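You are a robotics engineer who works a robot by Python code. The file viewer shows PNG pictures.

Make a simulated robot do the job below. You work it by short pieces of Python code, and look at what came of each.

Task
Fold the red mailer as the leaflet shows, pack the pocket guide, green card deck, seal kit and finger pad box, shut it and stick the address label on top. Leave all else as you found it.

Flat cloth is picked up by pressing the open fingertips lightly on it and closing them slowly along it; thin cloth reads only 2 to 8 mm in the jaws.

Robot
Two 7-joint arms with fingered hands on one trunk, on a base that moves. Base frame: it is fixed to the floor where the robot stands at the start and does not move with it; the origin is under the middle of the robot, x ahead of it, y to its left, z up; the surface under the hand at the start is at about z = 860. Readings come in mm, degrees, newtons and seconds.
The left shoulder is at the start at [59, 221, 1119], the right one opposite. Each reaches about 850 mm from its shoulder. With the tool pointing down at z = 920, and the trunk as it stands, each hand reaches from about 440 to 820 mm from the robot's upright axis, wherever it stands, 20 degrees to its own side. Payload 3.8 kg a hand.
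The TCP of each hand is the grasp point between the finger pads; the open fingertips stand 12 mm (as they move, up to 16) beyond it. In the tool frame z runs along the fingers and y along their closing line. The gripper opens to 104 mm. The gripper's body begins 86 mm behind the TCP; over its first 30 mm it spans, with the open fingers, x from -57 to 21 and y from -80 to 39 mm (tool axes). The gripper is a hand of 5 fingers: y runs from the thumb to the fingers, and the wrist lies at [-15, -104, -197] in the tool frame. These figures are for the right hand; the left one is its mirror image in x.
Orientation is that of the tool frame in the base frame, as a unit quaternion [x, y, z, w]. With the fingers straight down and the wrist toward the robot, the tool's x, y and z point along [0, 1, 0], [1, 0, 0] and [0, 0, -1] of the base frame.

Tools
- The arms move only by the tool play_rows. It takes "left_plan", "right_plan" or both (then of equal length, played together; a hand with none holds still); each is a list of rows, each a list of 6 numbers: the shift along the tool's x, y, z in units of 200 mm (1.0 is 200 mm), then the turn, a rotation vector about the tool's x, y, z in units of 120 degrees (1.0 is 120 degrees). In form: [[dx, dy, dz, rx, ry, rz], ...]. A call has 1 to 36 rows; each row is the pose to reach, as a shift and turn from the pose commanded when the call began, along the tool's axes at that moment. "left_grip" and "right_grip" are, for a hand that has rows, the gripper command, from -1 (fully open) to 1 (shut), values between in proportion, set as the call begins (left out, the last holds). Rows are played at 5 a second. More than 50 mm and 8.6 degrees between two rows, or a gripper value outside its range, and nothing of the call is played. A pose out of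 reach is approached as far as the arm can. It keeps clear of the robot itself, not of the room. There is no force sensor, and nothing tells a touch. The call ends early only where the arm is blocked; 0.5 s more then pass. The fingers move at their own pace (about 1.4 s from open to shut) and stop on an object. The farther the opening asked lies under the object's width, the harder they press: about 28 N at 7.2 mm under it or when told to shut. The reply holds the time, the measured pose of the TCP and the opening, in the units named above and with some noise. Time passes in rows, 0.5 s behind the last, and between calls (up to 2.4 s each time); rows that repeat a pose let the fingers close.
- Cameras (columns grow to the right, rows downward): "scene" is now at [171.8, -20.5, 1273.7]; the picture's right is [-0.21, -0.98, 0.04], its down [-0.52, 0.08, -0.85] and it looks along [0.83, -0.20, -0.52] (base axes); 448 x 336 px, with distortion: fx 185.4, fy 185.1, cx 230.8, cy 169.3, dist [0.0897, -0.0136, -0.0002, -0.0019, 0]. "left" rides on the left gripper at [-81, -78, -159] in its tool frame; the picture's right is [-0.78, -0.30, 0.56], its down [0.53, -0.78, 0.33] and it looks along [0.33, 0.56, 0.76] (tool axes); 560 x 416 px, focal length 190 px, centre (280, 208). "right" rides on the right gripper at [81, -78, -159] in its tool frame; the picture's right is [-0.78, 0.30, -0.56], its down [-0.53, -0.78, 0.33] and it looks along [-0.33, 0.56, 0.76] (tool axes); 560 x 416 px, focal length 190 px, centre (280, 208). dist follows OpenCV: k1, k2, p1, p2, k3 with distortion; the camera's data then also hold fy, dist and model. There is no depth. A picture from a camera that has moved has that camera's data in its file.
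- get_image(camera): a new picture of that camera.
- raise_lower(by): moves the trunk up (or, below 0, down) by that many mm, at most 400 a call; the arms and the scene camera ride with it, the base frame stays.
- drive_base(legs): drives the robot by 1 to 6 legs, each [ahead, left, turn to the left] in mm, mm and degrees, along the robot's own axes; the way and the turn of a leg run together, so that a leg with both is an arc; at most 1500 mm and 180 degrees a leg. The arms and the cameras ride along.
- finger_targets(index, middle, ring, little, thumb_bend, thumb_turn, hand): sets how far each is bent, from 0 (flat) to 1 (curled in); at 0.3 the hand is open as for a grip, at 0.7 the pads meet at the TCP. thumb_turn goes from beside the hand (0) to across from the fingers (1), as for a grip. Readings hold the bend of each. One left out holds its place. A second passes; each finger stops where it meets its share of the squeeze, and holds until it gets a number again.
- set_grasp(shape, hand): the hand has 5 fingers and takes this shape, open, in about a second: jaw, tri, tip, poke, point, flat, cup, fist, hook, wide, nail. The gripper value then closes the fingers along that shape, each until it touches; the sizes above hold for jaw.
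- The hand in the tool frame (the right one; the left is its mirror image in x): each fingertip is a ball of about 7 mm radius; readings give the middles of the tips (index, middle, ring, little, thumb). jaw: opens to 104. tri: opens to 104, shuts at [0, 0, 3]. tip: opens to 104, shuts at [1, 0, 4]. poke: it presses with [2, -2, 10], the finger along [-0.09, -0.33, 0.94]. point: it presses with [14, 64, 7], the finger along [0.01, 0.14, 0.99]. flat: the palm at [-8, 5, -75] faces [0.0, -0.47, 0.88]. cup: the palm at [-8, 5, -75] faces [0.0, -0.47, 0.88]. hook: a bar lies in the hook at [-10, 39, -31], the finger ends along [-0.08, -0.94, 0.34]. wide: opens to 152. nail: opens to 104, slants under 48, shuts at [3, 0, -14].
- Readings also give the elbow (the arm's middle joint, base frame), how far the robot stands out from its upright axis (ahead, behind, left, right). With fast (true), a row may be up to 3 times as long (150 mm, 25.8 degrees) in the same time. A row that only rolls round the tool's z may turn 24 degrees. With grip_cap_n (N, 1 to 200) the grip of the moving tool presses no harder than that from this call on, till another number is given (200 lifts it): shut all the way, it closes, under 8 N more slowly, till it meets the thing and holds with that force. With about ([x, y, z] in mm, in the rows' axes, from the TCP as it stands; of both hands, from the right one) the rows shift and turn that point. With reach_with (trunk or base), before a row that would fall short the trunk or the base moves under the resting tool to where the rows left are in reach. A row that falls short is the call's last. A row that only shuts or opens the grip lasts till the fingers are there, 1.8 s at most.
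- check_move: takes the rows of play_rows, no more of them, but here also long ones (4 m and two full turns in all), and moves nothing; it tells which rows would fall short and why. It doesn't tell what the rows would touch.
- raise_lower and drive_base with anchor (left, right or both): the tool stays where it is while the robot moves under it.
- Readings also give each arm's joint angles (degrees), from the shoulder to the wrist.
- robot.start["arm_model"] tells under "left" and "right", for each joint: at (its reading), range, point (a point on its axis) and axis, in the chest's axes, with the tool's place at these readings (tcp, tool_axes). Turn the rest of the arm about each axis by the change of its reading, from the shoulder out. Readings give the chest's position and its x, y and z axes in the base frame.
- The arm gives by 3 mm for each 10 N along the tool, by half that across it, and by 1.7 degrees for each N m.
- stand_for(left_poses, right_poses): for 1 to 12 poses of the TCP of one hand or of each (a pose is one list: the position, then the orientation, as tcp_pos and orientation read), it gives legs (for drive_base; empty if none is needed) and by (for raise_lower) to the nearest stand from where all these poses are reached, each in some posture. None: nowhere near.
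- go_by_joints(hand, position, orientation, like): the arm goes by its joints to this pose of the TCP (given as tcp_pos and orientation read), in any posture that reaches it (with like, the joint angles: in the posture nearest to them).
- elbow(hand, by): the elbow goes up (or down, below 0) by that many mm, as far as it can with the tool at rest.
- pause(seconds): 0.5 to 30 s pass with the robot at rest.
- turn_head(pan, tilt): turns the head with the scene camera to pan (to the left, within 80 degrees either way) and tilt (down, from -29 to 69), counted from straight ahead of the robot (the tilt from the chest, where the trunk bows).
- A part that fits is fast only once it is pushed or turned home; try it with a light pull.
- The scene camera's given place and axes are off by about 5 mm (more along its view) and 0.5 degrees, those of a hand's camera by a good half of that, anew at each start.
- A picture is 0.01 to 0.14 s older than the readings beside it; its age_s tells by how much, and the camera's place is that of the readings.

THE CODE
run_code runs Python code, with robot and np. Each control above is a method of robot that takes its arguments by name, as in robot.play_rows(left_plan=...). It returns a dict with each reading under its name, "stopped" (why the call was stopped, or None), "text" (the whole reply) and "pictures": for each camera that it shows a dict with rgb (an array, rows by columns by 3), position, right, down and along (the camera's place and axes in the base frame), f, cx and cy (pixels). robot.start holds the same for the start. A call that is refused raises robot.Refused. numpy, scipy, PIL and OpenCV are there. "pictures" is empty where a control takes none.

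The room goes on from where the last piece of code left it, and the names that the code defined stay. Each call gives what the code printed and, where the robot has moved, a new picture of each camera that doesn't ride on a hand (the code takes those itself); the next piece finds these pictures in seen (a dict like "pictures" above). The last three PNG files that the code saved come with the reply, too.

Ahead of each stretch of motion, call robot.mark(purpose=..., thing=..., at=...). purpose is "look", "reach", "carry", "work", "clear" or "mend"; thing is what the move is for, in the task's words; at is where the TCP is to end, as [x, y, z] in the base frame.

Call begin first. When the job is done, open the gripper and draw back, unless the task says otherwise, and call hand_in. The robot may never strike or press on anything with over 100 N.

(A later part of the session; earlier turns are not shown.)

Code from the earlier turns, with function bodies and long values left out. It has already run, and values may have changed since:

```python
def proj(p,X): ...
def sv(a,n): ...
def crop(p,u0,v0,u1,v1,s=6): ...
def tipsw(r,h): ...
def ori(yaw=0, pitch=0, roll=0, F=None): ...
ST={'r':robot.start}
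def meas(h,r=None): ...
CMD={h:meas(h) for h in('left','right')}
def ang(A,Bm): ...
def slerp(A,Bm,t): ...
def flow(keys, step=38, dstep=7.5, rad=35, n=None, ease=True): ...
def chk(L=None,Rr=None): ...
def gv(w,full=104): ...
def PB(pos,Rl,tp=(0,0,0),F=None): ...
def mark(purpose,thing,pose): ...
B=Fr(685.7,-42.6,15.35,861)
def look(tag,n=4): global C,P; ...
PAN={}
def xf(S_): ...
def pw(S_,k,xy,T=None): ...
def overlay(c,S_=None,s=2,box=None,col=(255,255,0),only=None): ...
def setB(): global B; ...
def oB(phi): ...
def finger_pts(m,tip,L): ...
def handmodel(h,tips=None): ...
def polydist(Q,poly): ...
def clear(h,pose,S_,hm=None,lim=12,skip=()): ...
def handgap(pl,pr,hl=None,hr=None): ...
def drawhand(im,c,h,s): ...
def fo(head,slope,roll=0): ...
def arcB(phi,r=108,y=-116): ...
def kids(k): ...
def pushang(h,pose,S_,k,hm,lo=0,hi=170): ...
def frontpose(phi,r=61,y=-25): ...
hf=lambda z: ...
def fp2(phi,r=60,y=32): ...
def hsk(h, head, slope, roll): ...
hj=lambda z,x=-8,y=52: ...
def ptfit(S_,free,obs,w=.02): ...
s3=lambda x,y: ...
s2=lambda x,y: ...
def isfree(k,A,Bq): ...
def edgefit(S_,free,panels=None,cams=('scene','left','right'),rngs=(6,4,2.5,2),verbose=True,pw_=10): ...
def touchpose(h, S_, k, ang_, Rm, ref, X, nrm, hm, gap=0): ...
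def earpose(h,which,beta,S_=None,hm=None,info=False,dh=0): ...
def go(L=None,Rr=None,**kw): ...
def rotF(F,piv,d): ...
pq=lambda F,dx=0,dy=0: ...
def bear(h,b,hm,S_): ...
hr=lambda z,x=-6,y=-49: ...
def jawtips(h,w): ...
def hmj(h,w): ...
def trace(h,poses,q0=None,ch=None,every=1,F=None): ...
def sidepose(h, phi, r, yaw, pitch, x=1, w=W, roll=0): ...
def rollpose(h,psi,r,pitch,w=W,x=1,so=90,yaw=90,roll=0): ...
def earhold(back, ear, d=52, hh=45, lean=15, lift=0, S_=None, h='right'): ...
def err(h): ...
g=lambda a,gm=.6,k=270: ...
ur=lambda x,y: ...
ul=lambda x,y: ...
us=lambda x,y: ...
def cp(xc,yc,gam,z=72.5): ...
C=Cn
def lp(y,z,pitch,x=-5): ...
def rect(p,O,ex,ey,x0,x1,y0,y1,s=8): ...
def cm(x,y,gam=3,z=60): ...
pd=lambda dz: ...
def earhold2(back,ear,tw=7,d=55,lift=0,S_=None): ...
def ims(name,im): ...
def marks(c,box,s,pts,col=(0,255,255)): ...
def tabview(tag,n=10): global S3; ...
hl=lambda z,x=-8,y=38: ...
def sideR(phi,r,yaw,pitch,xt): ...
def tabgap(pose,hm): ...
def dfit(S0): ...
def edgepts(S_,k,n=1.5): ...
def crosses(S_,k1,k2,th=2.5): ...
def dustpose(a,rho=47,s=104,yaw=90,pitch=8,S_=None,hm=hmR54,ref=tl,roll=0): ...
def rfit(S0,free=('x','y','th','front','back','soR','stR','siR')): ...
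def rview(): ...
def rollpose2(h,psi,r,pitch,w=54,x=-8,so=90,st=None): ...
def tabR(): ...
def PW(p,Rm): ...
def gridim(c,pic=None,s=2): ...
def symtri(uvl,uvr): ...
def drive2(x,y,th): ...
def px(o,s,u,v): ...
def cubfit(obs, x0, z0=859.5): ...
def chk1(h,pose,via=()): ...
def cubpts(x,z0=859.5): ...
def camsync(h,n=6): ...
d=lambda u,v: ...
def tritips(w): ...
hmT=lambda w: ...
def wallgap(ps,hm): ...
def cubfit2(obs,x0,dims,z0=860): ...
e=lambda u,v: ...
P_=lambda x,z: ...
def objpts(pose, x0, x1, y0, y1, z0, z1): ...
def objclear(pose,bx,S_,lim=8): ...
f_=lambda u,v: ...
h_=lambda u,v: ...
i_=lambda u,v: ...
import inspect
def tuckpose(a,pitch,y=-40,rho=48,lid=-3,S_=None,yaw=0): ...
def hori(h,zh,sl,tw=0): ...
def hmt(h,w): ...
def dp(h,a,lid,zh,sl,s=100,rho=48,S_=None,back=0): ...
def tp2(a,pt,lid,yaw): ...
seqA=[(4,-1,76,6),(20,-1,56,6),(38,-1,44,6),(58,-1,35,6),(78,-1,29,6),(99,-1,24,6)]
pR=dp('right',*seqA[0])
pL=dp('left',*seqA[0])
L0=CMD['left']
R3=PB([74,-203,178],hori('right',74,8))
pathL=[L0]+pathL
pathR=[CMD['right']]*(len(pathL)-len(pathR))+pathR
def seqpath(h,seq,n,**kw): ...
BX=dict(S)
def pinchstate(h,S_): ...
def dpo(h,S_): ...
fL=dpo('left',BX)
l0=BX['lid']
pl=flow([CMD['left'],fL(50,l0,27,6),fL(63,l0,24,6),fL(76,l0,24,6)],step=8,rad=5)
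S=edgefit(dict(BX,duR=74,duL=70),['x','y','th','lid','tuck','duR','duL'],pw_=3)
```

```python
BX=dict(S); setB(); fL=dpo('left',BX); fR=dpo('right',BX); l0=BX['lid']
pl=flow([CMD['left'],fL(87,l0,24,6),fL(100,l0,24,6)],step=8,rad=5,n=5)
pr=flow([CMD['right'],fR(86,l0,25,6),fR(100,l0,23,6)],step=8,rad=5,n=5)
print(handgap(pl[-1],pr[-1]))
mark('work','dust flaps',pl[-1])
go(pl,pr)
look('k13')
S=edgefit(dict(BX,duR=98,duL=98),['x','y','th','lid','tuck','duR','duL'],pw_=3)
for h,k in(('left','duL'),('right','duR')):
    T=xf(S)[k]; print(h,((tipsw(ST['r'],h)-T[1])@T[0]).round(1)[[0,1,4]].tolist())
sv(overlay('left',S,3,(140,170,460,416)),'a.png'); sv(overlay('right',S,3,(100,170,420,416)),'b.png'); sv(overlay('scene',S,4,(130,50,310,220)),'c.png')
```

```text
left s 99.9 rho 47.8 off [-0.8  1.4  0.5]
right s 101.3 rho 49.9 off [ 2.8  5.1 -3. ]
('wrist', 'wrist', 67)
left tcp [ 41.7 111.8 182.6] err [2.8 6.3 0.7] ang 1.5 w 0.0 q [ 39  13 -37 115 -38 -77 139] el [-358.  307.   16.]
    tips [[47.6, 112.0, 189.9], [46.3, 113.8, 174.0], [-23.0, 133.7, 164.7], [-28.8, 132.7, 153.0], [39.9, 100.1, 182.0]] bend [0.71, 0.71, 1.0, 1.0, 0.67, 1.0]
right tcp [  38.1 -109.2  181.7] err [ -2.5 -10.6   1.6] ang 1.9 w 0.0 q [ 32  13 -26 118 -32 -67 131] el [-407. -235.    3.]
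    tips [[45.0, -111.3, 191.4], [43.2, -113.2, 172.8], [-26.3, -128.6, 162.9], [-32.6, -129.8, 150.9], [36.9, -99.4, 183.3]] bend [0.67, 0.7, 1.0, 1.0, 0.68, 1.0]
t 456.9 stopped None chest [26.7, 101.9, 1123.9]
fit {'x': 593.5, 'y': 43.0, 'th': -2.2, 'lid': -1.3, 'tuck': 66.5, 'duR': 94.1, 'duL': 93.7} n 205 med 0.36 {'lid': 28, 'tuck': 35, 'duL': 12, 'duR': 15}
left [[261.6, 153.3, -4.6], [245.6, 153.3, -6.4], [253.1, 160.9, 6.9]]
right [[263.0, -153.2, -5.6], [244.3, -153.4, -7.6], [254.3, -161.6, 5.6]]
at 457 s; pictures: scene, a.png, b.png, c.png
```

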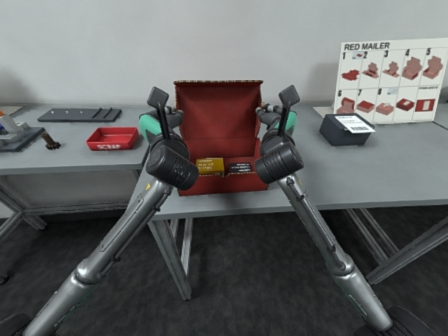

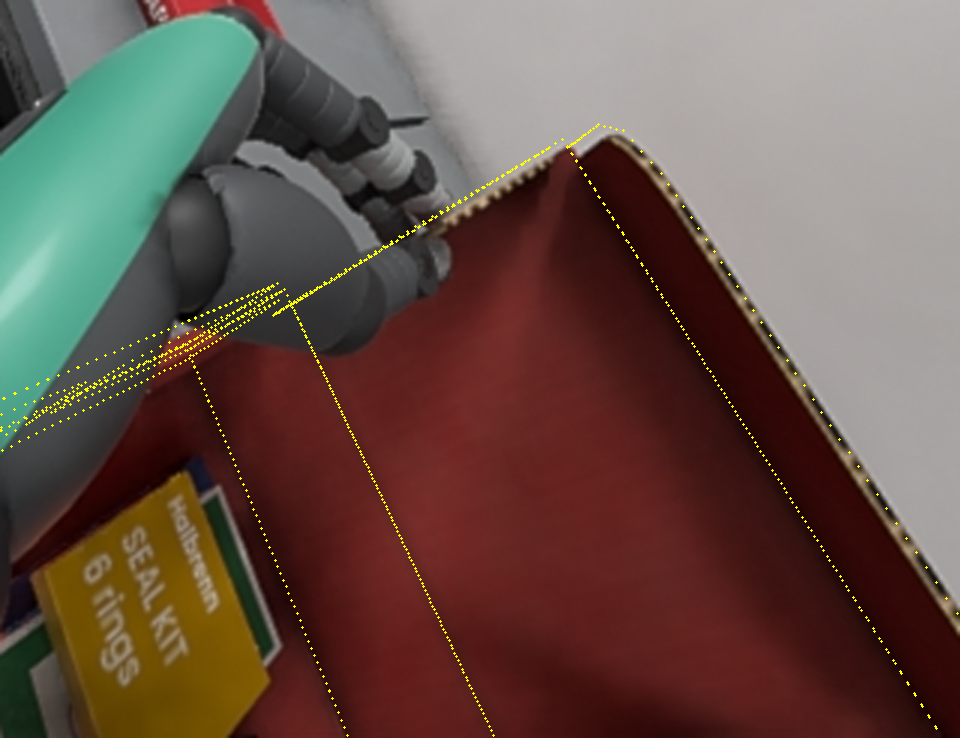

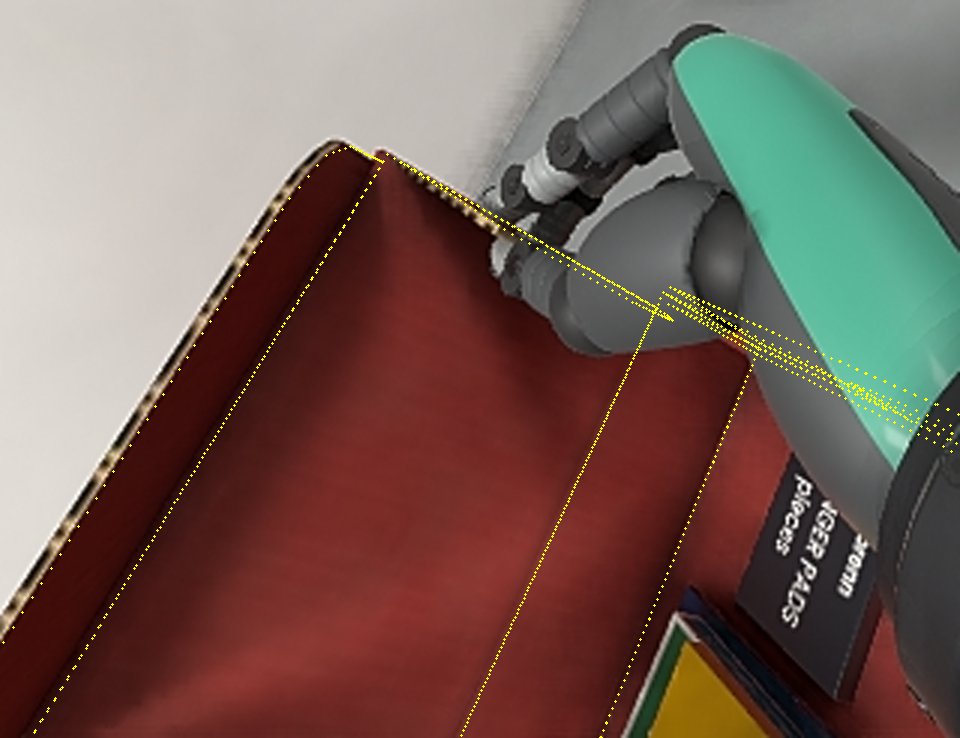

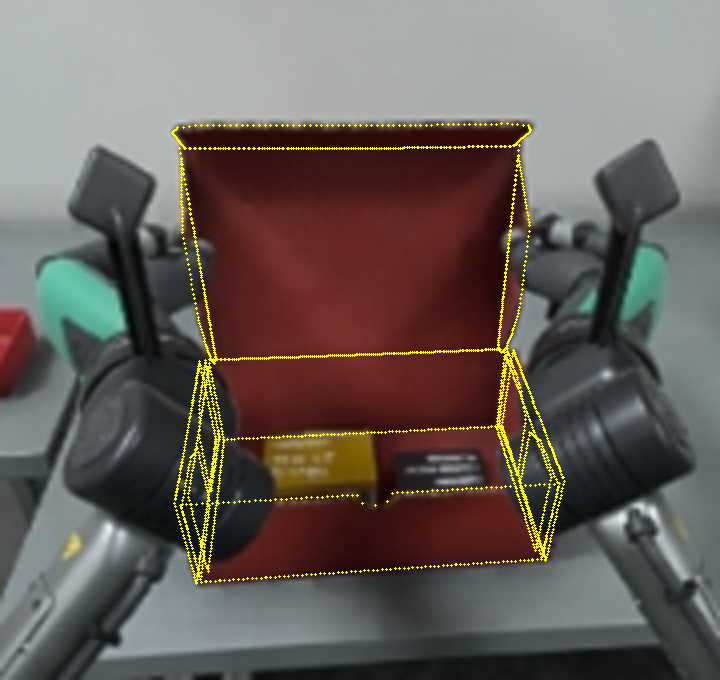

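```python
kl=[(101,8,24,9),(101,17,24,12),(101,26,25,15)]
pl=flow([CMD['left']]+[fL(*k) for k in kl],step=10,rad=5,n=7)
pr=flow([CMD['right']]+[fR(k[0],k[1],k[2]-1,k[3]) for k in kl],step=10,rad=5,n=7)
print(handgap(pl[-1],pr[-1]))
mark('work','lid',pl[-1])
go(pl,pr)
look('k14')
S=edgefit(dict(S,lid=24,tuck=69),['x','y','th','lid','tuck'],pw_=3,panels=['base','front','back','lid','tuck','soL','soR','stL','stR'])
for h,k in(('left','duL'),('right','duR')):
    T=xf(S)[k]; print(h,((tipsw(ST['r'],h)-T[1])@T[0]).round(1)[[0,1,4]].tolist())
sv(overlay('left',S,3,(140,170,460,416)),'a.png'); sv(overlay('right',S,3,(100,170,420,416)),'b.png'); sv(overlay('scene',S,4,(130,50,310,220)),'c.png')
```

```text
('wrist', 'wrist', 73)
left tcp [ -7.5 111.5 157.2] err [-1.1  6.7  5.4] ang 1.9 w 0.0 q [ 34  14 -38 124 -35 -86 134] el [-381.  311.    4.]
    tips [[0.1, 113.1, 166.5], [-3.1, 114.0, 149.0], [-73.8, 134.3, 148.4], [-81.1, 133.2, 137.7], [-9.3, 100.4, 157.1]] bend [0.7, 0.7, 1.0, 1.0, 0.67, 1.0]
right tcp [  -9.3 -107.   157.2] err [-4.1 -9.2  8.3] ang 2.6 w 0.0 q [ 26  14 -27 127 -28 -76 126] el [-434. -240.   -9.]
    tips [[-0.2, -110.8, 163.8], [-4.8, -111.5, 148.4], [-75.4, -127.1, 147.2], [-83.3, -128.3, 136.2], [-10.8, -99.3, 156.3]] bend [0.66, 0.7, 1.0, 1.0, 0.68, 1.0]
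t 458.8 stopped None chest [25.1, 102.9, 1123.2]
fit {'x': 586.0, 'y': 42.2, 'th': -2.5, 'lid': 20.2, 'tuck': 66.2} n 275 med 0.46 {'lid': 71, 'tuck': 79}
left [[259.6, 155.4, -6.4], [243.9, 163.5, -7.7], [253.4, 167.7, 5.7]]
right [[256.1, -153.1, -4.6], [242.7, -162.0, -6.0], [252.1, -166.4, 5.8]]
at 459 s; pictures: scene, a.png, b.png, c.png
```

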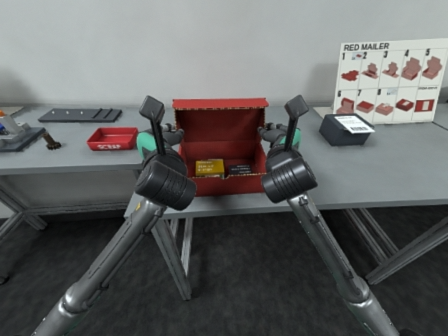

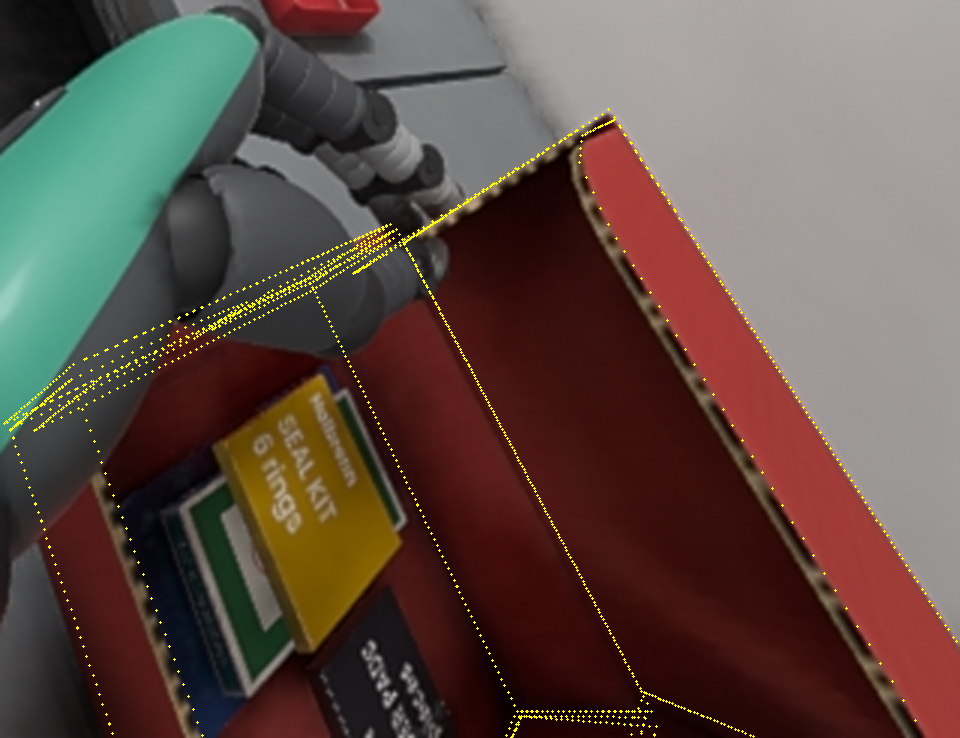

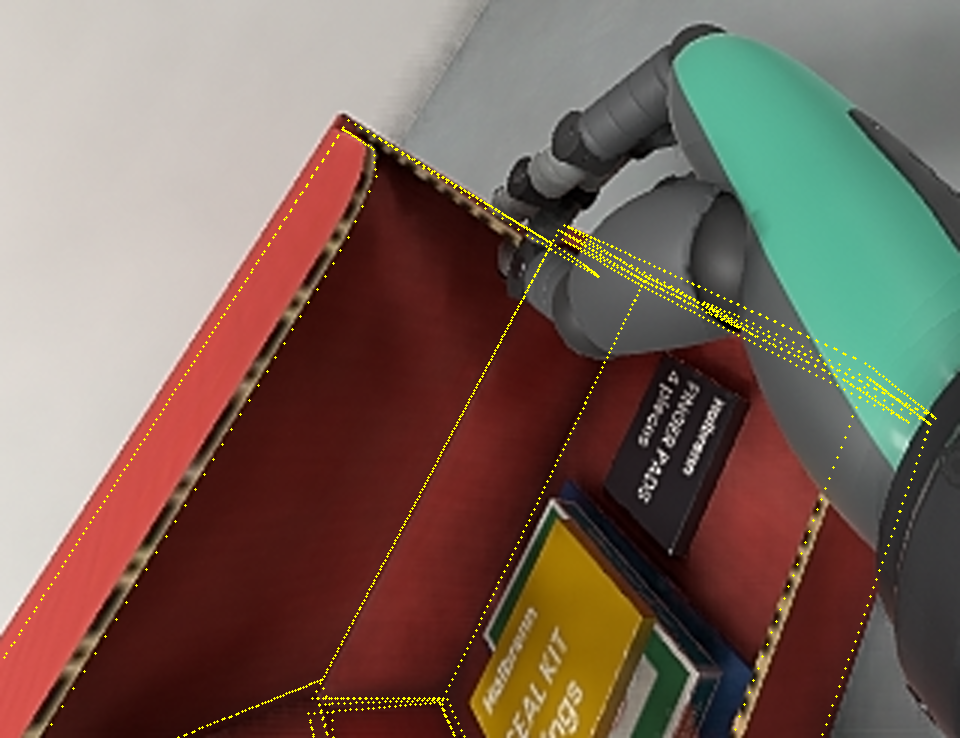

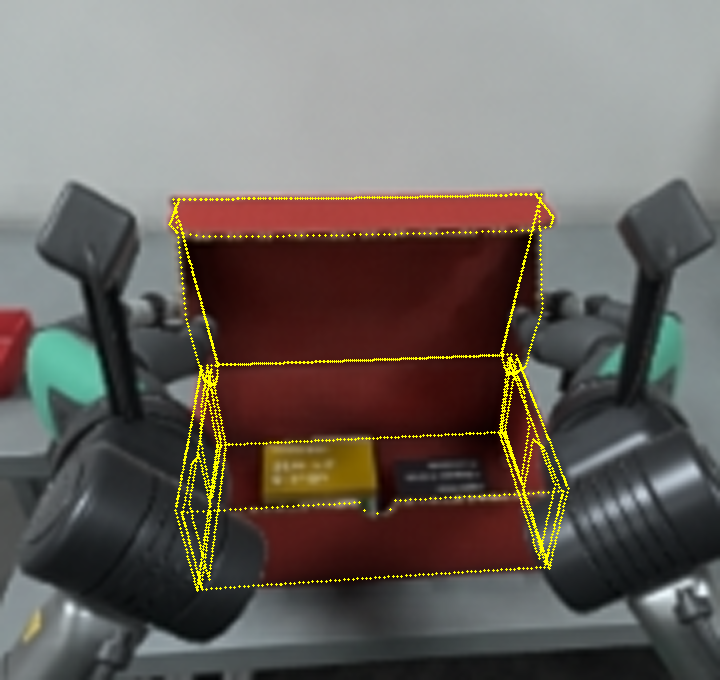

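```python
sv(g(crop(C['left'],100,100,560,416,2),.6) if 'gamma' in inspect.signature(g).parameters or True else None,'a.png')
sv(g(crop(C['right'],0,100,460,416,2),.6),'b.png')
sv(g(crop(C['scene'],160,90,290,190,7),.7),'c.png')
for c in('left','right','scene'):
    print(c,[proj(C[c],pw(S,k,np.array([[151.5+16.5,sg*(109.5+31.5),0]])))[0].round() for k,sg in(('duL',1),('duR',-1))])
```

```text
left [array([263., 257.]), array([350., 427.])]
right [array([211., 422.]), array([294., 258.])]
scene [array([183., 146.]), array([257., 143.])]
at 459 s; pictures: a.png, b.png, c.png
```

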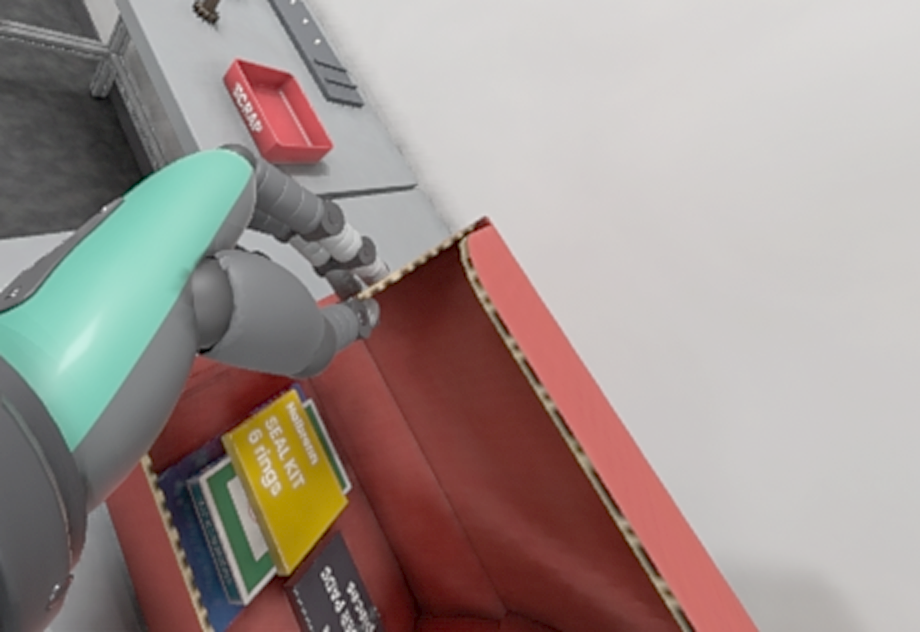

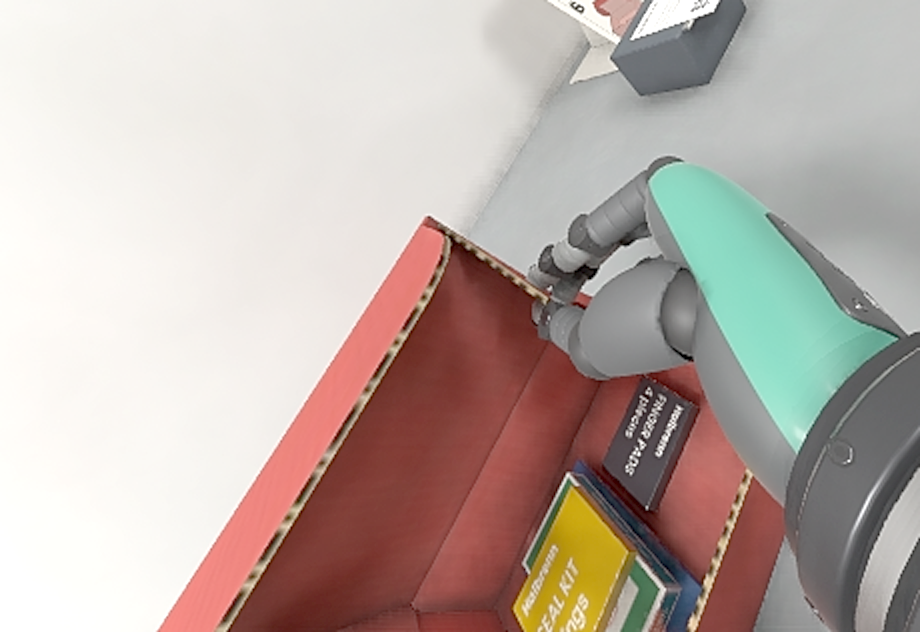

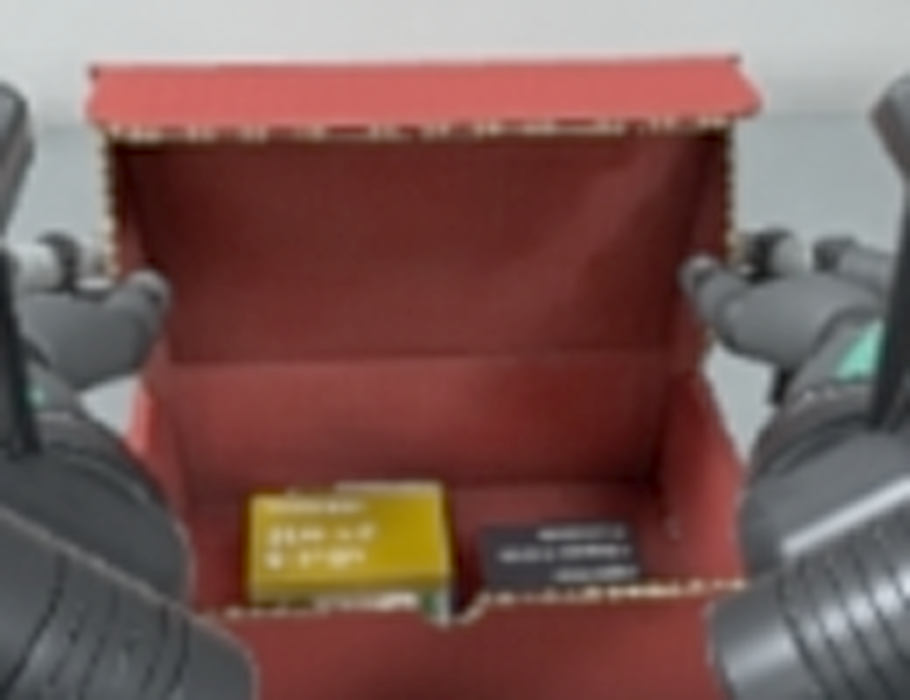

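```python
BX=dict(S,duL=94.5,duR=94.5); setB(); fL=dpo('left',BX); fR=dpo('right',BX)
kl=[(95,29,25,17,3),(95,37,26,19,6),(95,46,27,21,8)]
def bi(p,dx): return (p[0]+B.d([dx,0,0]),p[1])
pl=flow([CMD['left']]+[bi(fL(*k[:4]),k[4]) for k in kl],step=10,rad=5,n=6)
pr=flow([CMD['right']]+[bi(fR(k[0],k[1],k[2]-1,k[3]),k[4]) for k in kl],step=10,rad=5,n=6)
for h,ps in(('left',pl),('right',pr)):
    e=meas(h)[0]-CMD[h][0]; p=(ps[-1][0]+e-B.d([8,0,0]),ps[-1][1]); print(B.l(p[0]).round(),clear(h,p,dict(BX,lid=46),hmt(h,4),lim=20,skip=('duL','duR')))
mark('work','lid',pl[-1])
go(pl,pr)
look('k15')
S=edgefit(dict(BX,lid=44,tuck=69),['x','y','th','lid','tuck'],pw_=3,panels=['base','front','back','lid','tuck','soL','soR','stL','stR'])
for h,k in(('left','duL'),('right','duR')):
    T=xf(S)[k]; print(h,((tipsw(ST['r'],h)-T[1])@T[0]).round(1)[[0,1,4]].tolist())
sv(overlay('left',S,3,(140,170,460,416)),'a.png'); sv(overlay('right',S,3,(100,170,420,416)),'b.png'); sv(overlay('scene',S,4,(130,50,310,220)),'c.png')
```

```text
left s 101.1 rho 54.1 off [ 2.6 -3.7 -6.5]
right s 99.3 rho 52.5 off [ 4.9 10.3 -8.3]
[-30. 111. 114.] {'front': ('little2', 15), 'tuck': ('thumb1', 15), 'feL': ('little2', 16), 'soL': ('little2', 12), 'stL': ('little2', 13), 'siL': ('middle3', 17)}
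[ -28. -107.  115.] {'front': ('little2', 13), 'tuck': ('thumb1', 11), 'feR': ('little2', 15), 'soR': ('little2', 10), 'stR': ('little2', 10), 'siR': ('little2', 16)}
left tcp [-22.1 108.9 114.8] err [-1.4  4.7  6.1] ang 1.8 w 0.8 q [ 29  16 -38 127 -30 -86 133] el [-399.  318.   -5.]
    tips [[-14.6, 110.8, 119.2], [-18.6, 110.4, 104.3], [-88.0, 134.1, 112.7], [-96.5, 133.3, 102.8], [-24.9, 97.7, 116.5]] bend [0.7, 0.7, 1.0, 1.0, 0.66, 1.0]
right tcp [ -19.3 -105.9  115. ] err [-3.2 -8.2  8.2] ang 2.3 w 0.0 q [ 22  15 -27 129 -25 -78 125] el [-447. -251.  -16.]
    tips [[-9.3, -109.5, 122.8], [-16.0, -109.6, 105.2], [-85.3, -128.6, 111.7], [-94.2, -130.0, 101.5], [-20.5, -97.8, 114.8]] bend [0.66, 0.7, 1.0, 1.0, 0.68, 1.0]
t 460.7 stopped None chest [25.3, 102.9, 1122.9]
fit {'x': 594.4, 'y': 43.2, 'th': -1.9, 'lid': 42.9, 'tuck': 81.0} n 339 med 0.43 {'lid': 88, 'tuck': 74}
left [[249.5, 160.6, -4.3], [240.6, 173.2, -4.9], [254.1, 171.4, 7.9]]
right [[250.3, -156.0, -4.7], [241.2, -172.3, -6.1], [251.3, -170.5, 6.0]]
at 461 s; pictures: scene, a.png, b.png, c.png
```

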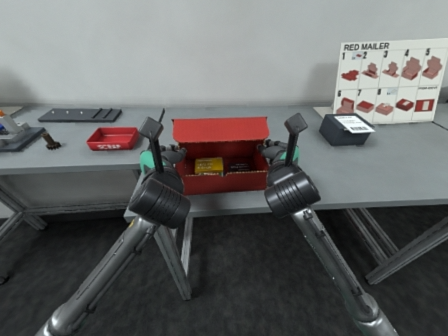

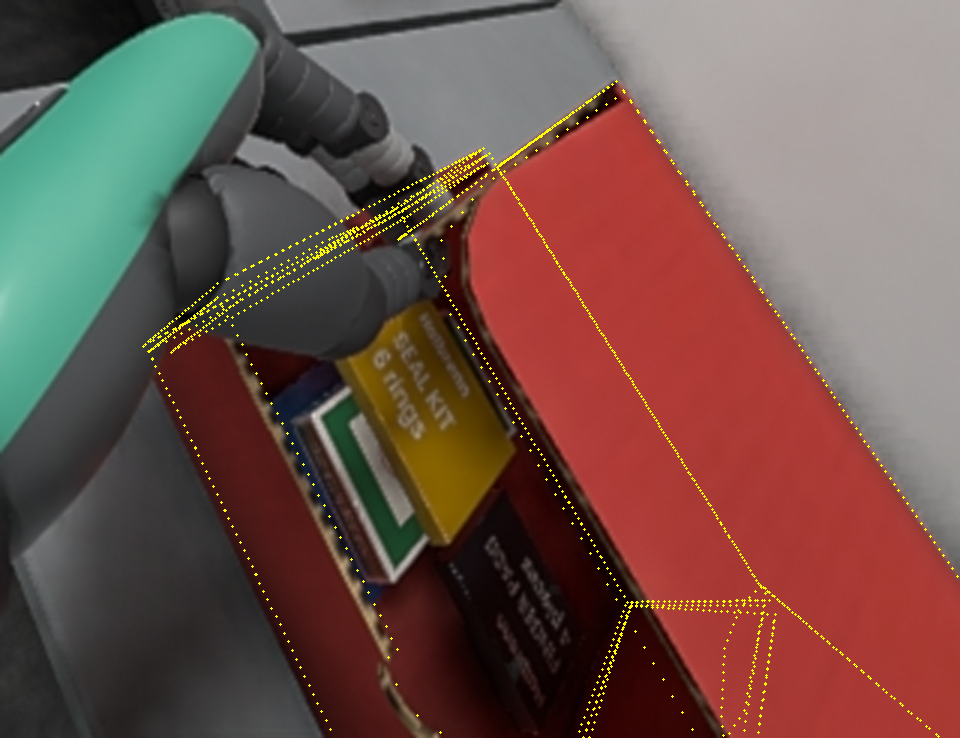

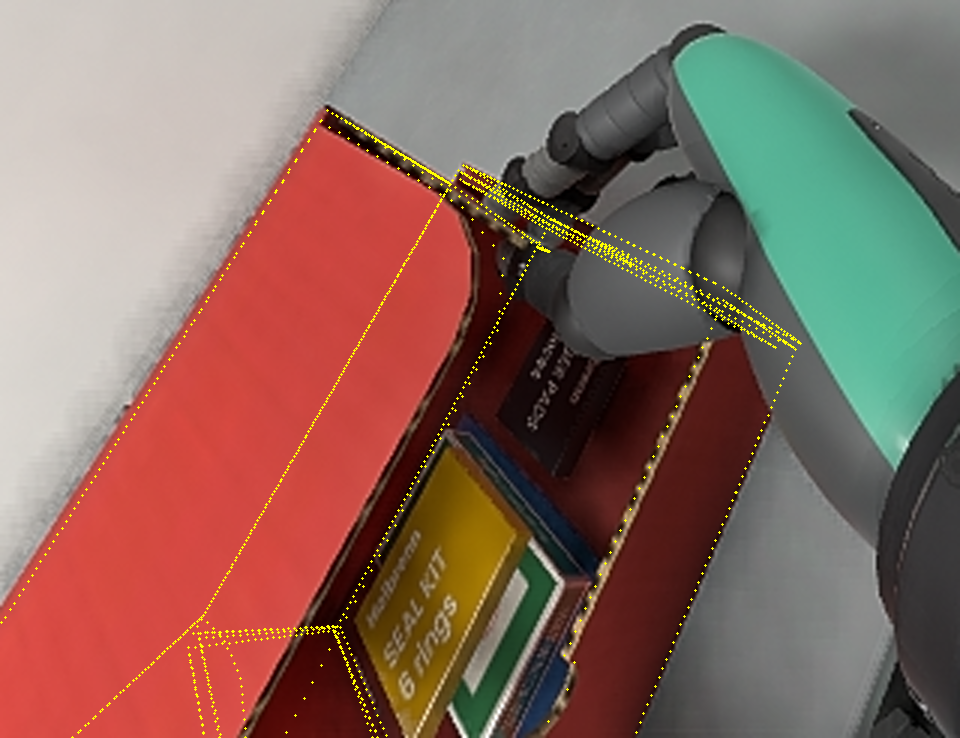

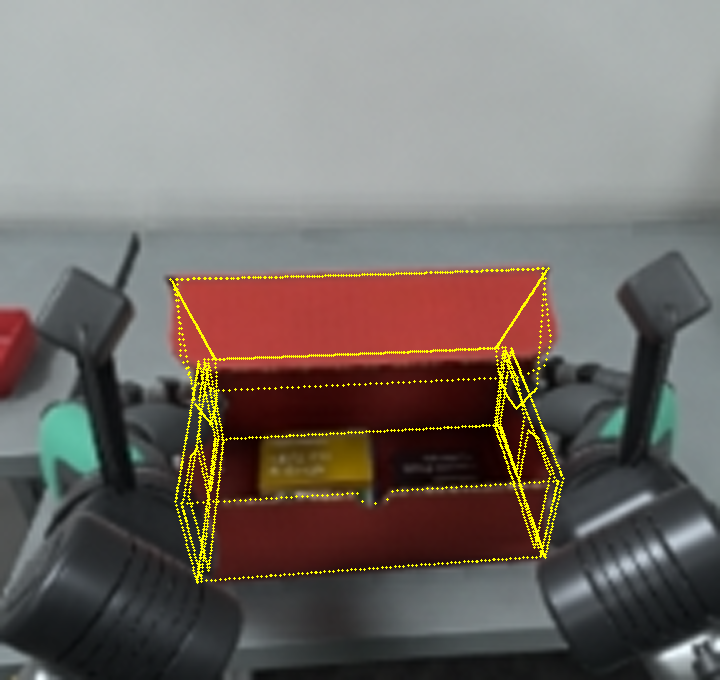

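```python
S=edgefit(dict(S,tuck=68),['x','y','th','lid','tuck'],pw_=2,rngs=(3,2.5,2),panels=['base','front','back','lid','tuck','soL','soR','stL','stR'])
BX=dict(S,tuck=68,duL=90,duR=90); setB()
def vpose(h,lid,a,w,y=-25,rho=38,yaw=0,S_=None):
    # thumb on the tuck's outer face, fingers on the lid's top
    S_=dict(S_ or BX,lid=lid,tuck=a); D=w*.975+15
    th=pw(S_,'tuck',np.array([300.3+rho,y,-2.6-7.5]))
    ss=np.arange(300,200,-.25); F=pw(S_,'lid',np.c_[ss,np.full_like(ss,y),np.full_like(ss,-2.6-6.5)])
    i=np.argmax(np.linalg.norm(F-th,axis=1)>=D); f=F[i]; v=B.R.T@(f-th); pt=np.degrees(np.arctan2(v[2],v[0]))
    Rm=B.R@ori(0,pt,0); return ((th+f)/2-Rm@np.array([0,-.5,4.3]),Rm),pt,300.3-ss[i]
for lid,a in((43,68),(52,68),(54,85),(58,106),(64,106),(70,102)):
    p,pt,d=vpose('left',lid,a,48); print(lid,a,B.l(p[0]).round(),'pitch %.0f d %.0f'%(pt,d),clear('left',p,dict(BX,lid=lid,tuck=a),hmt('left',48),lim=14),'tip',B.l(pw(dict(BX,lid=lid,tuck=a),'tuck',np.array([369.5,0,-2.6]))).round(1))
print('front top inner',B.l(pw(BX,'front',np.array([-151.5,50,0]))))
res=[]
for w in (60,104):
  hm=hmt('right',w); tp=tritips(w)[0]
  for ys in (-35,-50,-65):
    for yaw in (35,45,55,65):
      for pt in (0,10,20,30):
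        for rl in (-20,-10,0,10):
            Rm=ori(yaw,pt,rl); p=PB([89.5,ys,58],Rm,tp=tp)
            m=min([v[1] for l in (50,70,93) for v in clear('right',p,dict(BX,lid=l,tuck=90),hm,lim=40,skip=('back','beR','base')).values()]+[40])
            X=B.l(p[0]+hm[0]@p[1].T); tipm=np.array([n[-1]=='3' and n[0] in 'im' for n in hm[2]])
            T=xf(BX)['back']; d=polydist((B.w(X)-T[1])@T[0],PAN['back'][3])-hm[1]
            if m>=9 and d[~tipm].min()>3: res.append((m,w,ys,yaw,pt,rl,round(d[~tipm].min()),round(d[tipm].min()),B.l(p[0]+p[1]@np.array([-15,-104,-197.])).round().tolist()))
for r_ in sorted(res,key=lambda r:(-r[2],-r[0]))[:30]: print(r_)
```

```text
fit {'x': 594.4, 'y': 43.2, 'th': -1.8, 'lid': 42.9, 'tuck': 82.3} n 344 med 0.43 {'lid': 88, 'tuck': 77}
43 68 [-23. -25. 188.] pitch -9 d 23 {'lid': ('index3', 0), 'tuck': ('thumb3', 0)} tip [-81.8  -0.  172. ]
52 68 [-39. -25. 171.] pitch -0 d 23 {'lid': ('index3', 0), 'tuck': ('thumb3', 0)} tip [-94.7   0.  145.4]
54 85 [-38. -25. 159.] pitch 9 d 28 {'lid': ('index3', 0), 'tuck': ('thumb3', 0)} tip [-85.2  -0.  122.6]
58 106 [-34. -25. 143.] pitch 16 d 39 {'lid': ('index3', 0), 'tuck': ('thumb3', 0)} tip [-66.5   0.   97.7]
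64 106 [-41. -25. 130.] pitch 22 d 39 {'lid': ('middle3', 0), 'tuck': ('thumb3', 0)} tip [-67.8  -0.   82.2]
70 102 [-48. -25. 118.] pitch 28 d 37 {'lid': ('index3', 0), 'tuck': ('thumb3', 0)} tip [-72.3  -0.   67.6]
front top inner [-79.1  50.   77. ]
at 461 s; pictures: none, as the robot has not moved
```

```python
res=[]
for w in (0,40,104):
  hm=hmt('right',w); tp=tritips(w)[0]
  for ys in (-35,-55,-75):
    for yaw in (0,20,40,60,75,90):
      for pt in (-15,0,15,30):
        for rl in (-30,-15,0,15):
            Rm=ori(yaw,pt,rl); p=PB([89.5,ys,60],Rm,tp=tp)
            cs=[(v[1],k,v[0],l) for l in (52,93) for k,v in clear('right',p,dict(BX,lid=l,tuck=90),hm,lim=40,skip=('back','beR','base','soR','stR','siR','beL')).items() if not(k in('lid','duR') and v[0] in('index3','middle3'))]
            m=min(cs+[(40,'','',0)])
            X=B.l(p[0]+hm[0]@p[1].T); tipm=np.array([n[-1]=='3' and n[0] in 'im' for n in hm[2]])
            dd=[]
            for k in('back','soR','stR'):
                T=xf(BX)[k]; dd.append(polydist((B.w(X)-T[1])@T[0],PAN[k][3])-hm[1])
            d=np.min(dd,0)
            res.append((min(m[0],round(d[~tipm].min())+3),w,ys,yaw,pt,rl,m,round(d[~tipm].min()),round(d[tipm].min()),B.l(p[0]+p[1]@np.array([-15,-104,-197.])).round().tolist()))
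for ys in (-35,-55,-75):
    for r_ in sorted([r for r in res if r[2]==ys and r[-1][0]<95],key=lambda r:-r[0])[:8]: print(r_)
sv(overlay('left',BX,3,(140,170,460,416),only=['lid','tuck']),'a.png'); sv(overlay('scene',BX,4,(130,50,310,220),only=['lid','tuck']),'c.png')
```

```text
(2, 104, -35, 60, 0, 15, (2, 'lid', 'index2', 52), 1, 1, [74.0, -213.0, 249.0])
(0, 0, -35, 75, 0, 0, (0, 'lid', 'thumb2', 52), 0, 1, [84.0, -148.0, 262.0])
(0, 104, -35, 60, -15, 0, (0, 'lid', 'index2', 52), 0, 0, [58.0, -137.0, 297.0])
(0, 104, -35, 75, -15, 0, (0, 'lid', 'index2', 52), 0, 0, [86.0, -142.0, 297.0])
(-1, 0, -35, 60, -15, 0, (-1, 'lid', 'thumb3', 52), -1, 1, [83.0, -95.0, 283.0])
(-1, 0, -35, 75, -15, -15, (-1, 'lid', 'index2', 52), -1, 0, [47.0, -81.0, 283.0])
(-1, 104, -35, 60, 15, 15, (-1, 'lid', 'index2', 52), -1, -1, [52.0, -250.0, 200.0])
(-1, 104, -35, 75, 0, 0, (-1, 'lid', 'index2', 52), -1, -1, [71.0, -197.0, 262.0])
(2, 104, -55, 40, -15, 15, (2, 'lid', 'index2', 52), 2, 1, [56.0, -182.0, 284.0])
(2, 104, -55, 60, 0, 15, (2, 'lid', 'index2', 52), 1, 1, [74.0, -233.0, 249.0])
(0, 0, -55, 75, 0, 0, (0, 'lid', 'thumb2', 52), 0, 1, [84.0, -168.0, 262.0])
(0, 104, -55, 60, -15, 0, (0, 'lid', 'index2', 52), 0, 0, [58.0, -157.0, 297.0])
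(0, 104, -55, 75, -15, 0, (0, 'lid', 'index2', 52), 0, 0, [86.0, -162.0, 297.0])
(-1, 0, -55, 60, -15, 0, (-1, 'lid', 'thumb3', 52), -1, 1, [83.0, -115.0, 283.0])
(-1, 0, -55, 75, -15, -15, (-1, 'lid', 'index2', 52), -1, 0, [47.0, -101.0, 283.0])
(-1, 104, -55, 40, 0, 15, (-1, 'lid', 'index2', 52), -2, -2, [14.0, -217.0, 249.0])
(3, 40, -75, 75, -15, 0, (4, 'lid', 'index2', 52), 0, 1, [94.0, -153.0, 289.0])
(2, 40, -75, 75, 0, 0, (3, 'lid', 'index2', 52), -1, 1, [79.0, -207.0, 262.0])
(2, 40, -75, 75, 15, 0, (2, 'lid', 'index2', 52), 0, 1, [67.0, -253.0, 221.0])
(2, 104, -75, 40, -15, 15, (2, 'lid', 'index2', 52), 2, 1, [56.0, -202.0, 284.0])
(2, 104, -75, 60, 0, 15, (2, 'lid', 'index2', 52), 1, 1, [74.0, -253.0, 249.0])
(1, 40, -75, 75, 30, 0, (1, 'lid', 'index2', 52), -1, 0, [57.0, -288.0, 169.0])
(0, 0, -75, 75, 0, 0, (0, 'lid', 'thumb2', 52), 0, 1, [84.0, -188.0, 262.0])
(0, 104, -75, 60, -15, 0, (0, 'lid', 'index2', 52), 0, 0, [58.0, -177.0, 297.0])
at 461 s; pictures: a.png, c.png
```

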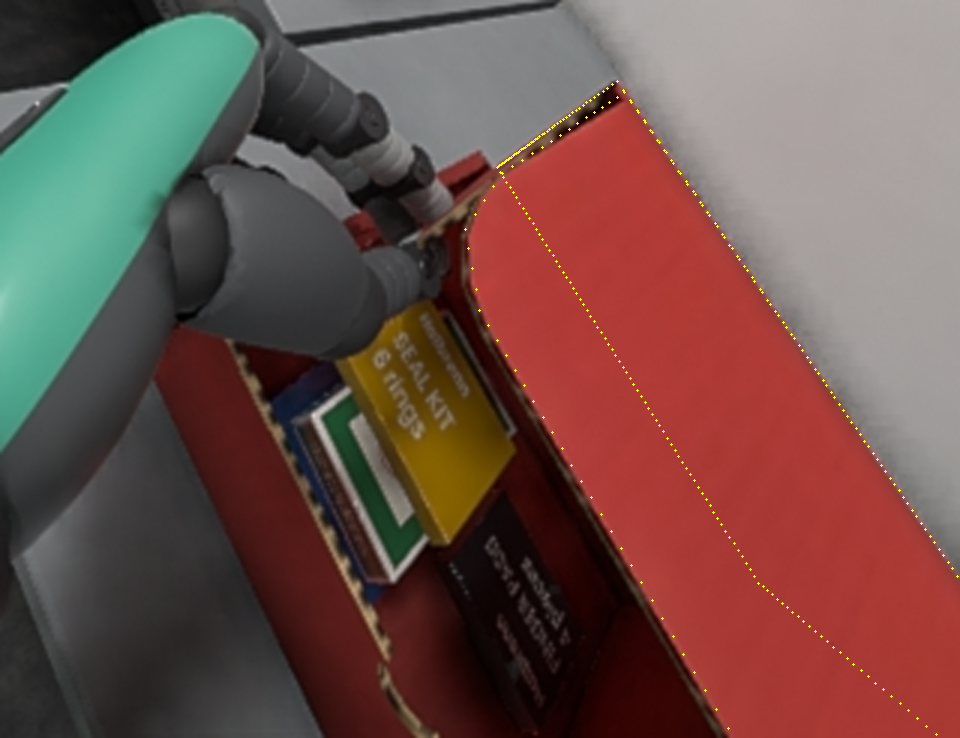

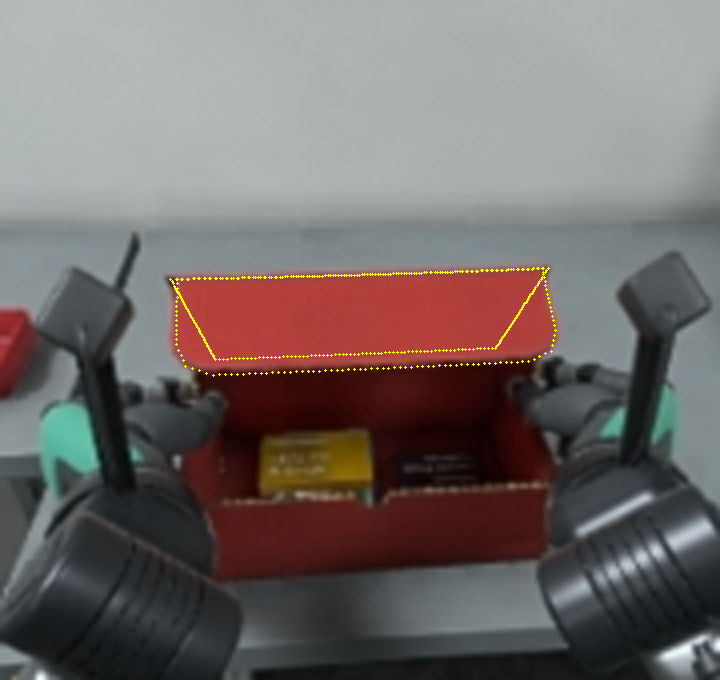

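```python
res=[]
for w in (70,104):
  hm=hmt('right',w); tp=tritips(w)[0]; fm=np.array([n in('index3','middle3','index2','middle2') for n in hm[2]])
  hmF=(hm[0][fm],hm[1][fm],[n for n,f in zip(hm[2],fm) if f]); hmO=(hm[0][~fm],hm[1][~fm],[n for n,f in zip(hm[2],fm) if not f])
  for ys in (-50,-65):
    for yaw in (30,40,50,60,70):
      for pt in (-10,0,10,20):
        for rl in (-15,0,15):
            Rm=ori(yaw,pt,rl)
            for x in np.arange(100,85,-1.):
                p=PB([x,ys,58],Rm,tp=tp); c=clear('right',p,dict(BX,lid=55),hmF,lim=.5)
                if c: break
            m=min([(v[1],k,v[0],l) for l in (54,93) for k,v in clear('right',p,dict(BX,lid=l,tuck=90),hmO,lim=40).items()]+[(40,)])
            wr=p[0]+p[1]@np.array([-15,-104,-197.]); D=np.linalg.norm(wr-np.array([46,-119,1119]))
            res.append((m,w,ys,yaw,pt,rl,x,c,round(D)))
for r_ in sorted([r for r in res if r[-1]<615],key=lambda r:-r[0][0])[:14]: print(r_)
```

```text
((14, 'back', 'ring2', 54), 104, -65, 50, -10, 15, np.float64(88.0), {'back': ('index3', 0)}, 608)
((13, 'duR', 'thumb1', 54), 104, -50, 60, -10, 0, np.float64(91.0), {'back': ('index2', 0)}, 593)
((13, 'lid', 'index1', 54), 104, -50, 70, -10, 0, np.float64(90.0), {'back': ('index2', 0), 'lid': ('index2', 0)}, 614)
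((13, 'lid', 'index1', 54), 104, -65, 60, -10, 0, np.float64(91.0), {'back': ('index2', 0)}, 593)
((13, 'lid', 'index1', 54), 104, -65, 70, -10, 0, np.float64(90.0), {'back': ('index2', 0), 'lid': ('index2', 0)}, 614)
((12, 'lid', 'index1', 54), 70, -65, 70, 10, 0, np.float64(89.0), {'back': ('index2', 0)}, 597)
((12, 'lid', 'index1', 54), 104, -65, 50, -10, 0, np.float64(91.0), {'back': ('index2', 0), 'lid': ('index2', 0)}, 573)
((11, 'lid', 'index1', 54), 104, -50, 70, 0, 0, np.float64(91.0), {'back': ('index2', 0), 'lid': ('index2', 0)}, 602)
((11, 'lid', 'index1', 54), 104, -65, 70, 0, 0, np.float64(91.0), {'back': ('index2', 0), 'lid': ('index2', 0)}, 603)
((10, 'soR', 'thumb2', 54), 70, -65, 70, 0, 0, np.float64(88.0), {'back': ('index3', 0)}, 605)
((10, 'lid', 'index1', 54), 70, -65, 70, 20, 0, np.float64(90.0), {'back': ('index2', 0), 'lid': ('index2', 0)}, 595)
((10, 'lid', 'index1', 54), 104, -50, 60, 0, 0, np.float64(92.0), {'back': ('index2', 0), 'lid': ('index2', 0)}, 575)
((10, 'lid', 'index1', 54), 104, -65, 50, 0, 0, np.float64(94.0), {'back': ('index2', 0), 'lid': ('index2', 0)}, 552)
((10, 'back', 'ring2', 54), 104, -65, 50, 0, 15, np.float64(90.0), {'back': ('index2', 0)}, 590)
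at 461 s; pictures: none, as the robot has not moved
```

```python
eL=meas('left')[0]-CMD['left'][0]; eR=meas('right')[0]-CMD['right'][0]
L0=(CMD['left'][0]+B.d([0,7,4]),CMD['left'][1]); R0_=(CMD['right'][0]+B.d([0,-7,4]),CMD['right'][1])
print(B.l(L0[0]),B.l(R0_[0]))
pT,_,_=vpose('left',45,74,48,y=-28)
L1=(L0[0]+B.d([-40,0,2]),L0[1]); L2=(L0[0]+B.d([-62,52,22]),slerp(L0[1],pT[1],.08)); L3=(B.w([-80,150,215]),slerp(L0[1],pT[1],.35)); L4=(B.w([-45,20,235]),slerp(L0[1],pT[1],.85)); L5=(pT[0]+[0,0,24],pT[1])
pathL=flow([L0,L1,L2,L3,L4,L5,pT],rad=20,dstep=8.2,step=42)
print(len(pathL),ang(L0[1],pT[1]))
for p in pathL: print(B.l(p[0]).round(),clear('left',p,dict(BX,lid=42),hmt('left',48),lim=10),handgap(p,meas('right'),hmt('left',48)))
for t in np.linspace(0,1,5):
    p=(L0[0]+t*(L1[0]-L0[0]),L0[1]); print(clear('left',p,dict(BX,lid=42),hmt('left',48),lim=10))
q=trace('left',pathL+[vpose('left',*k,48,y=-28)[0] for k in((52,68),(54,85),(58,103),(64,103),(70,100))],every=3)
```

```text
[-27.9 110.2 112.7] [ -25.5 -105.7  110.8]
16 98.46077436245103
[-46. 110. 114.] {} ('wrist', 'wrist', 97)
[-73. 123. 120.] {} ('wrist', 'wrist', 117)
[-87. 156. 134.] {} ('wrist', 'wrist', 162)
[-87. 159. 157.] {} ('wrist', 'wrist', 180)
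[-84. 155. 180.] {} ('wrist', 'wrist', 194)
[-81. 152. 204.] {} ('thumb3', 'wrist', 202)
[-77. 140. 217.] {} ('thumb3', 'wrist', 196)
[-72. 120. 220.] {} ('thumb3', 'wrist', 184)
[-66.  99. 223.] {} ('thumb3', 'cam', 170)
[-61.  79. 226.] {} ('cam', 'cam', 155)
[-55.  59. 229.] {} ('cam', 'cam', 141)
[-50.  38. 232.] {} ('thumb2', 'cam', 128)
[-44.  17. 232.] {} ('thumb1', 'cam', 116)
[-34.  -7. 219.] {} ('cam', 'cam', 103)
[-27. -26. 199.] {'lid': ('middle3', 4), 'tuck': ('thumb3', 8)} ('thumb3', 'thumb1', 82)
[-26. -28. 182.] {'lid': ('middle3', -7), 'tuck': ('thumb3', -9)} ('thumb3', 'thumb1', 72)
{}
{}
{}
{}
{}
0 [-46. 110. 114.] [ 19   7 -31 131 -34 -81 122] e 0.0 el [-450.  279.  -28.]
3 [-87. 159. 157.] [ 19   5 -18 142 -18 -91  92] e 25.4 el [-450.  275.  -28.]
6 [-77. 140. 217.] [  47   13  -18  136    5 -113   81] e 0.6 el [-324.  310.   46.]
9 [-61.  79. 226.] [  90   37  -56  119   49 -101   99] e 0.0 el [-270.  407.  229.]
12 [-44.  17. 232.] [118  26 -83  97  72 -89  85] e 0.0 el [-258.  352.  345.]
15 [-26. -28. 182.] [118  13 -91  82  76 -85  72] e 0.0 el [-244.  287.  345.]
18 [-36. -28. 144.] [114  18 -96 103  49 -85  91] e 0.0 el [-241.  312.  322.]
20 [-49. -28. 119.] [107  18 -98 112  29 -91  99] e 0.0 el [-236.  314.  286.]
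at 461 s; pictures: none, as the robot has not moved
```

```python
pT,_,_=vpose('left',44,72,48,y=-28)
L1=(L0[0]+B.d([-30,2,0]),L0[1]); L2=(L0[0]+B.d([-30,72,10]),slerp(L0[1],pT[1],.06)); L3=(B.w([-25,170,222]),slerp(L0[1],pT[1],.42)); L4=(B.w([-22,15,238]),slerp(L0[1],pT[1],.88)); L5=(pT[0]+[0,0,24],pT[1])
keys=[L0,L1,L2,L3,L4,L5,pT]
pathL=flow(keys,rad=16,dstep=8.2,step=40)
print(len(pathL))
dense=flow(keys,rad=16,dstep=8.2,step=40,n=70,ease=False)
for p in dense[:-4]:
    c=clear('left',p,dict(BX,lid=42),hmt('left',48),lim=9)
    if c: print(B.l(p[0]).round(),c)
q=trace('left',pathL,every=2)
chk([L0]+pathL,[R0_])
```

```text
16
0 [-45. 111. 113.] [ 19   7 -31 131 -34 -81 122] e 0.0 el [-451.  280.  -28.]
2 [-58. 175. 123.] [ 13   8 -17 139 -21 -78 105] e 0.0 el [-479.  290.  -33.]
4 [-44. 177. 166.] [ 29  11 -12 137  -5 -93  89] e 0.0 el [-399.  308.   -6.]
6 [-29. 171. 210.] [  49   22  -15  128   15 -104   84] e 0.0 el [-325.  355.   61.]
8 [-24. 130. 226.] [  74   37  -38  118   39 -101   91] e 0.0 el [-286.  411.  169.]
10 [-23.  76. 232.] [101  36 -66 106  58 -93  90] e 0.0 el [-265.  401.  272.]
12 [-22.  22. 237.] [117  24 -81  90  72 -89  79] e 0.0 el [-254.  344.  340.]
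14 [-24. -27. 202.] [119  12 -89  78  78 -87  68] e 0.0 el [-246.  281.  351.]
15 [-24. -28. 185.] [118  12 -90  79  77 -86  69] e 0.0 el [-244.  283.  345.]
CHECK every row is in reach
left fingertips at the last pose, as now bent (base frame): [[574.0, 8.0, 1042.0], [576.0, 23.0, 1040.0], [575.0, 40.0, 1112.0], [574.0, 52.0, 1116.0], [560.0, 15.0, 1045.0]]
right fingertips at the last pose, as now bent (base frame): [[575.0, -66.0, 981.0], [567.0, -66.0, 963.0], [498.0, -85.0, 971.0], [489.0, -85.0, 961.0], [563.0, -54.0, 974.0]]
at 461 s; pictures: scene
```

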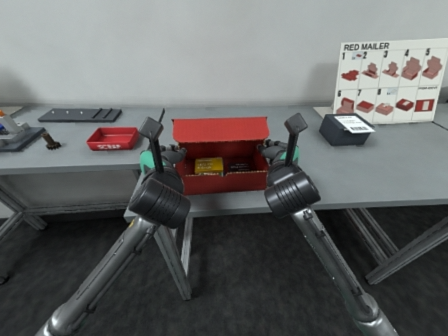

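```python
mark('reach','lid',pT)
go([L0,L0]+pathL,[R0_],lg=gv(48))
look('k16')
S=edgefit(dict(BX,lid=42,tuck=70),['x','y','th','lid','tuck'],pw_=2,panels=['base','front','back','lid','tuck','soL','soR','stL','stR','duL'])
for h,k in(('left','lid'),('left','tuck'),('right','duR')):
    T=xf(S)[k]; print(h,k,((tipsw(ST['r'],h)-T[1])@T[0]).round(1)[[0,1,4]].tolist())
sv(overlay('left',S,2),'a.png'); sv(overlay('right',S,3,(100,170,420,416)),'b.png'); sv(overlay('scene',S,4,(130,50,310,220)),'c.png')
```

```text
left tcp [-22.5 -29.  188.3] err [ 1.9 -1.   3.7] ang 0.2 w 48.7 q [ 101    9  -68   79   57 -100   64] el [-229.  266.  275.]
    tips [[6.5, -36.9, 181.0], [7.9, -21.7, 181.8], [-23.2, -3.7, 244.6], [-24.6, 7.6, 251.2], [-55.9, -29.1, 187.7]] bend [0.51, 0.51, 0.95, 0.96, 0.52, 1.0]
right tcp [ -26.8 -106.1  114.7] err [-1.4 -0.4  3.9] ang 0.7 w 0.4 q [ 22  16 -26 129 -23 -77 124] el [-457. -253.  -14.]
    tips [[-19.5, -106.4, 123.1], [-25.8, -108.9, 103.4], [-92.5, -129.7, 112.4], [-101.5, -131.2, 102.3], [-28.3, -98.4, 116.3]] bend [0.7, 0.71, 1.0, 1.0, 0.68, 1.0]
t 464.8 stopped None chest [26.6, 102.4, 1124.6]
fit {'x': 587.8, 'y': 55.0, 'th': 2.0, 'lid': 42.6, 'tuck': 67.0} n 359 med 0.41 {'lid': 40, 'tuck': 52}
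left lid [[276.4, -49.4, -12.3], [275.5, -34.2, -14.7], [321.0, -37.4, 30.9]]
left tuck [[279.6, -49.4, 17.2], [277.1, -34.2, 17.1], [336.8, -37.4, -7.0]]
right duR [[251.3, -157.7, -7.4], [240.3, -175.2, -9.5], [251.4, -168.3, 1.2]]
at 465 s; pictures: scene, a.png, b.png, c.png
```

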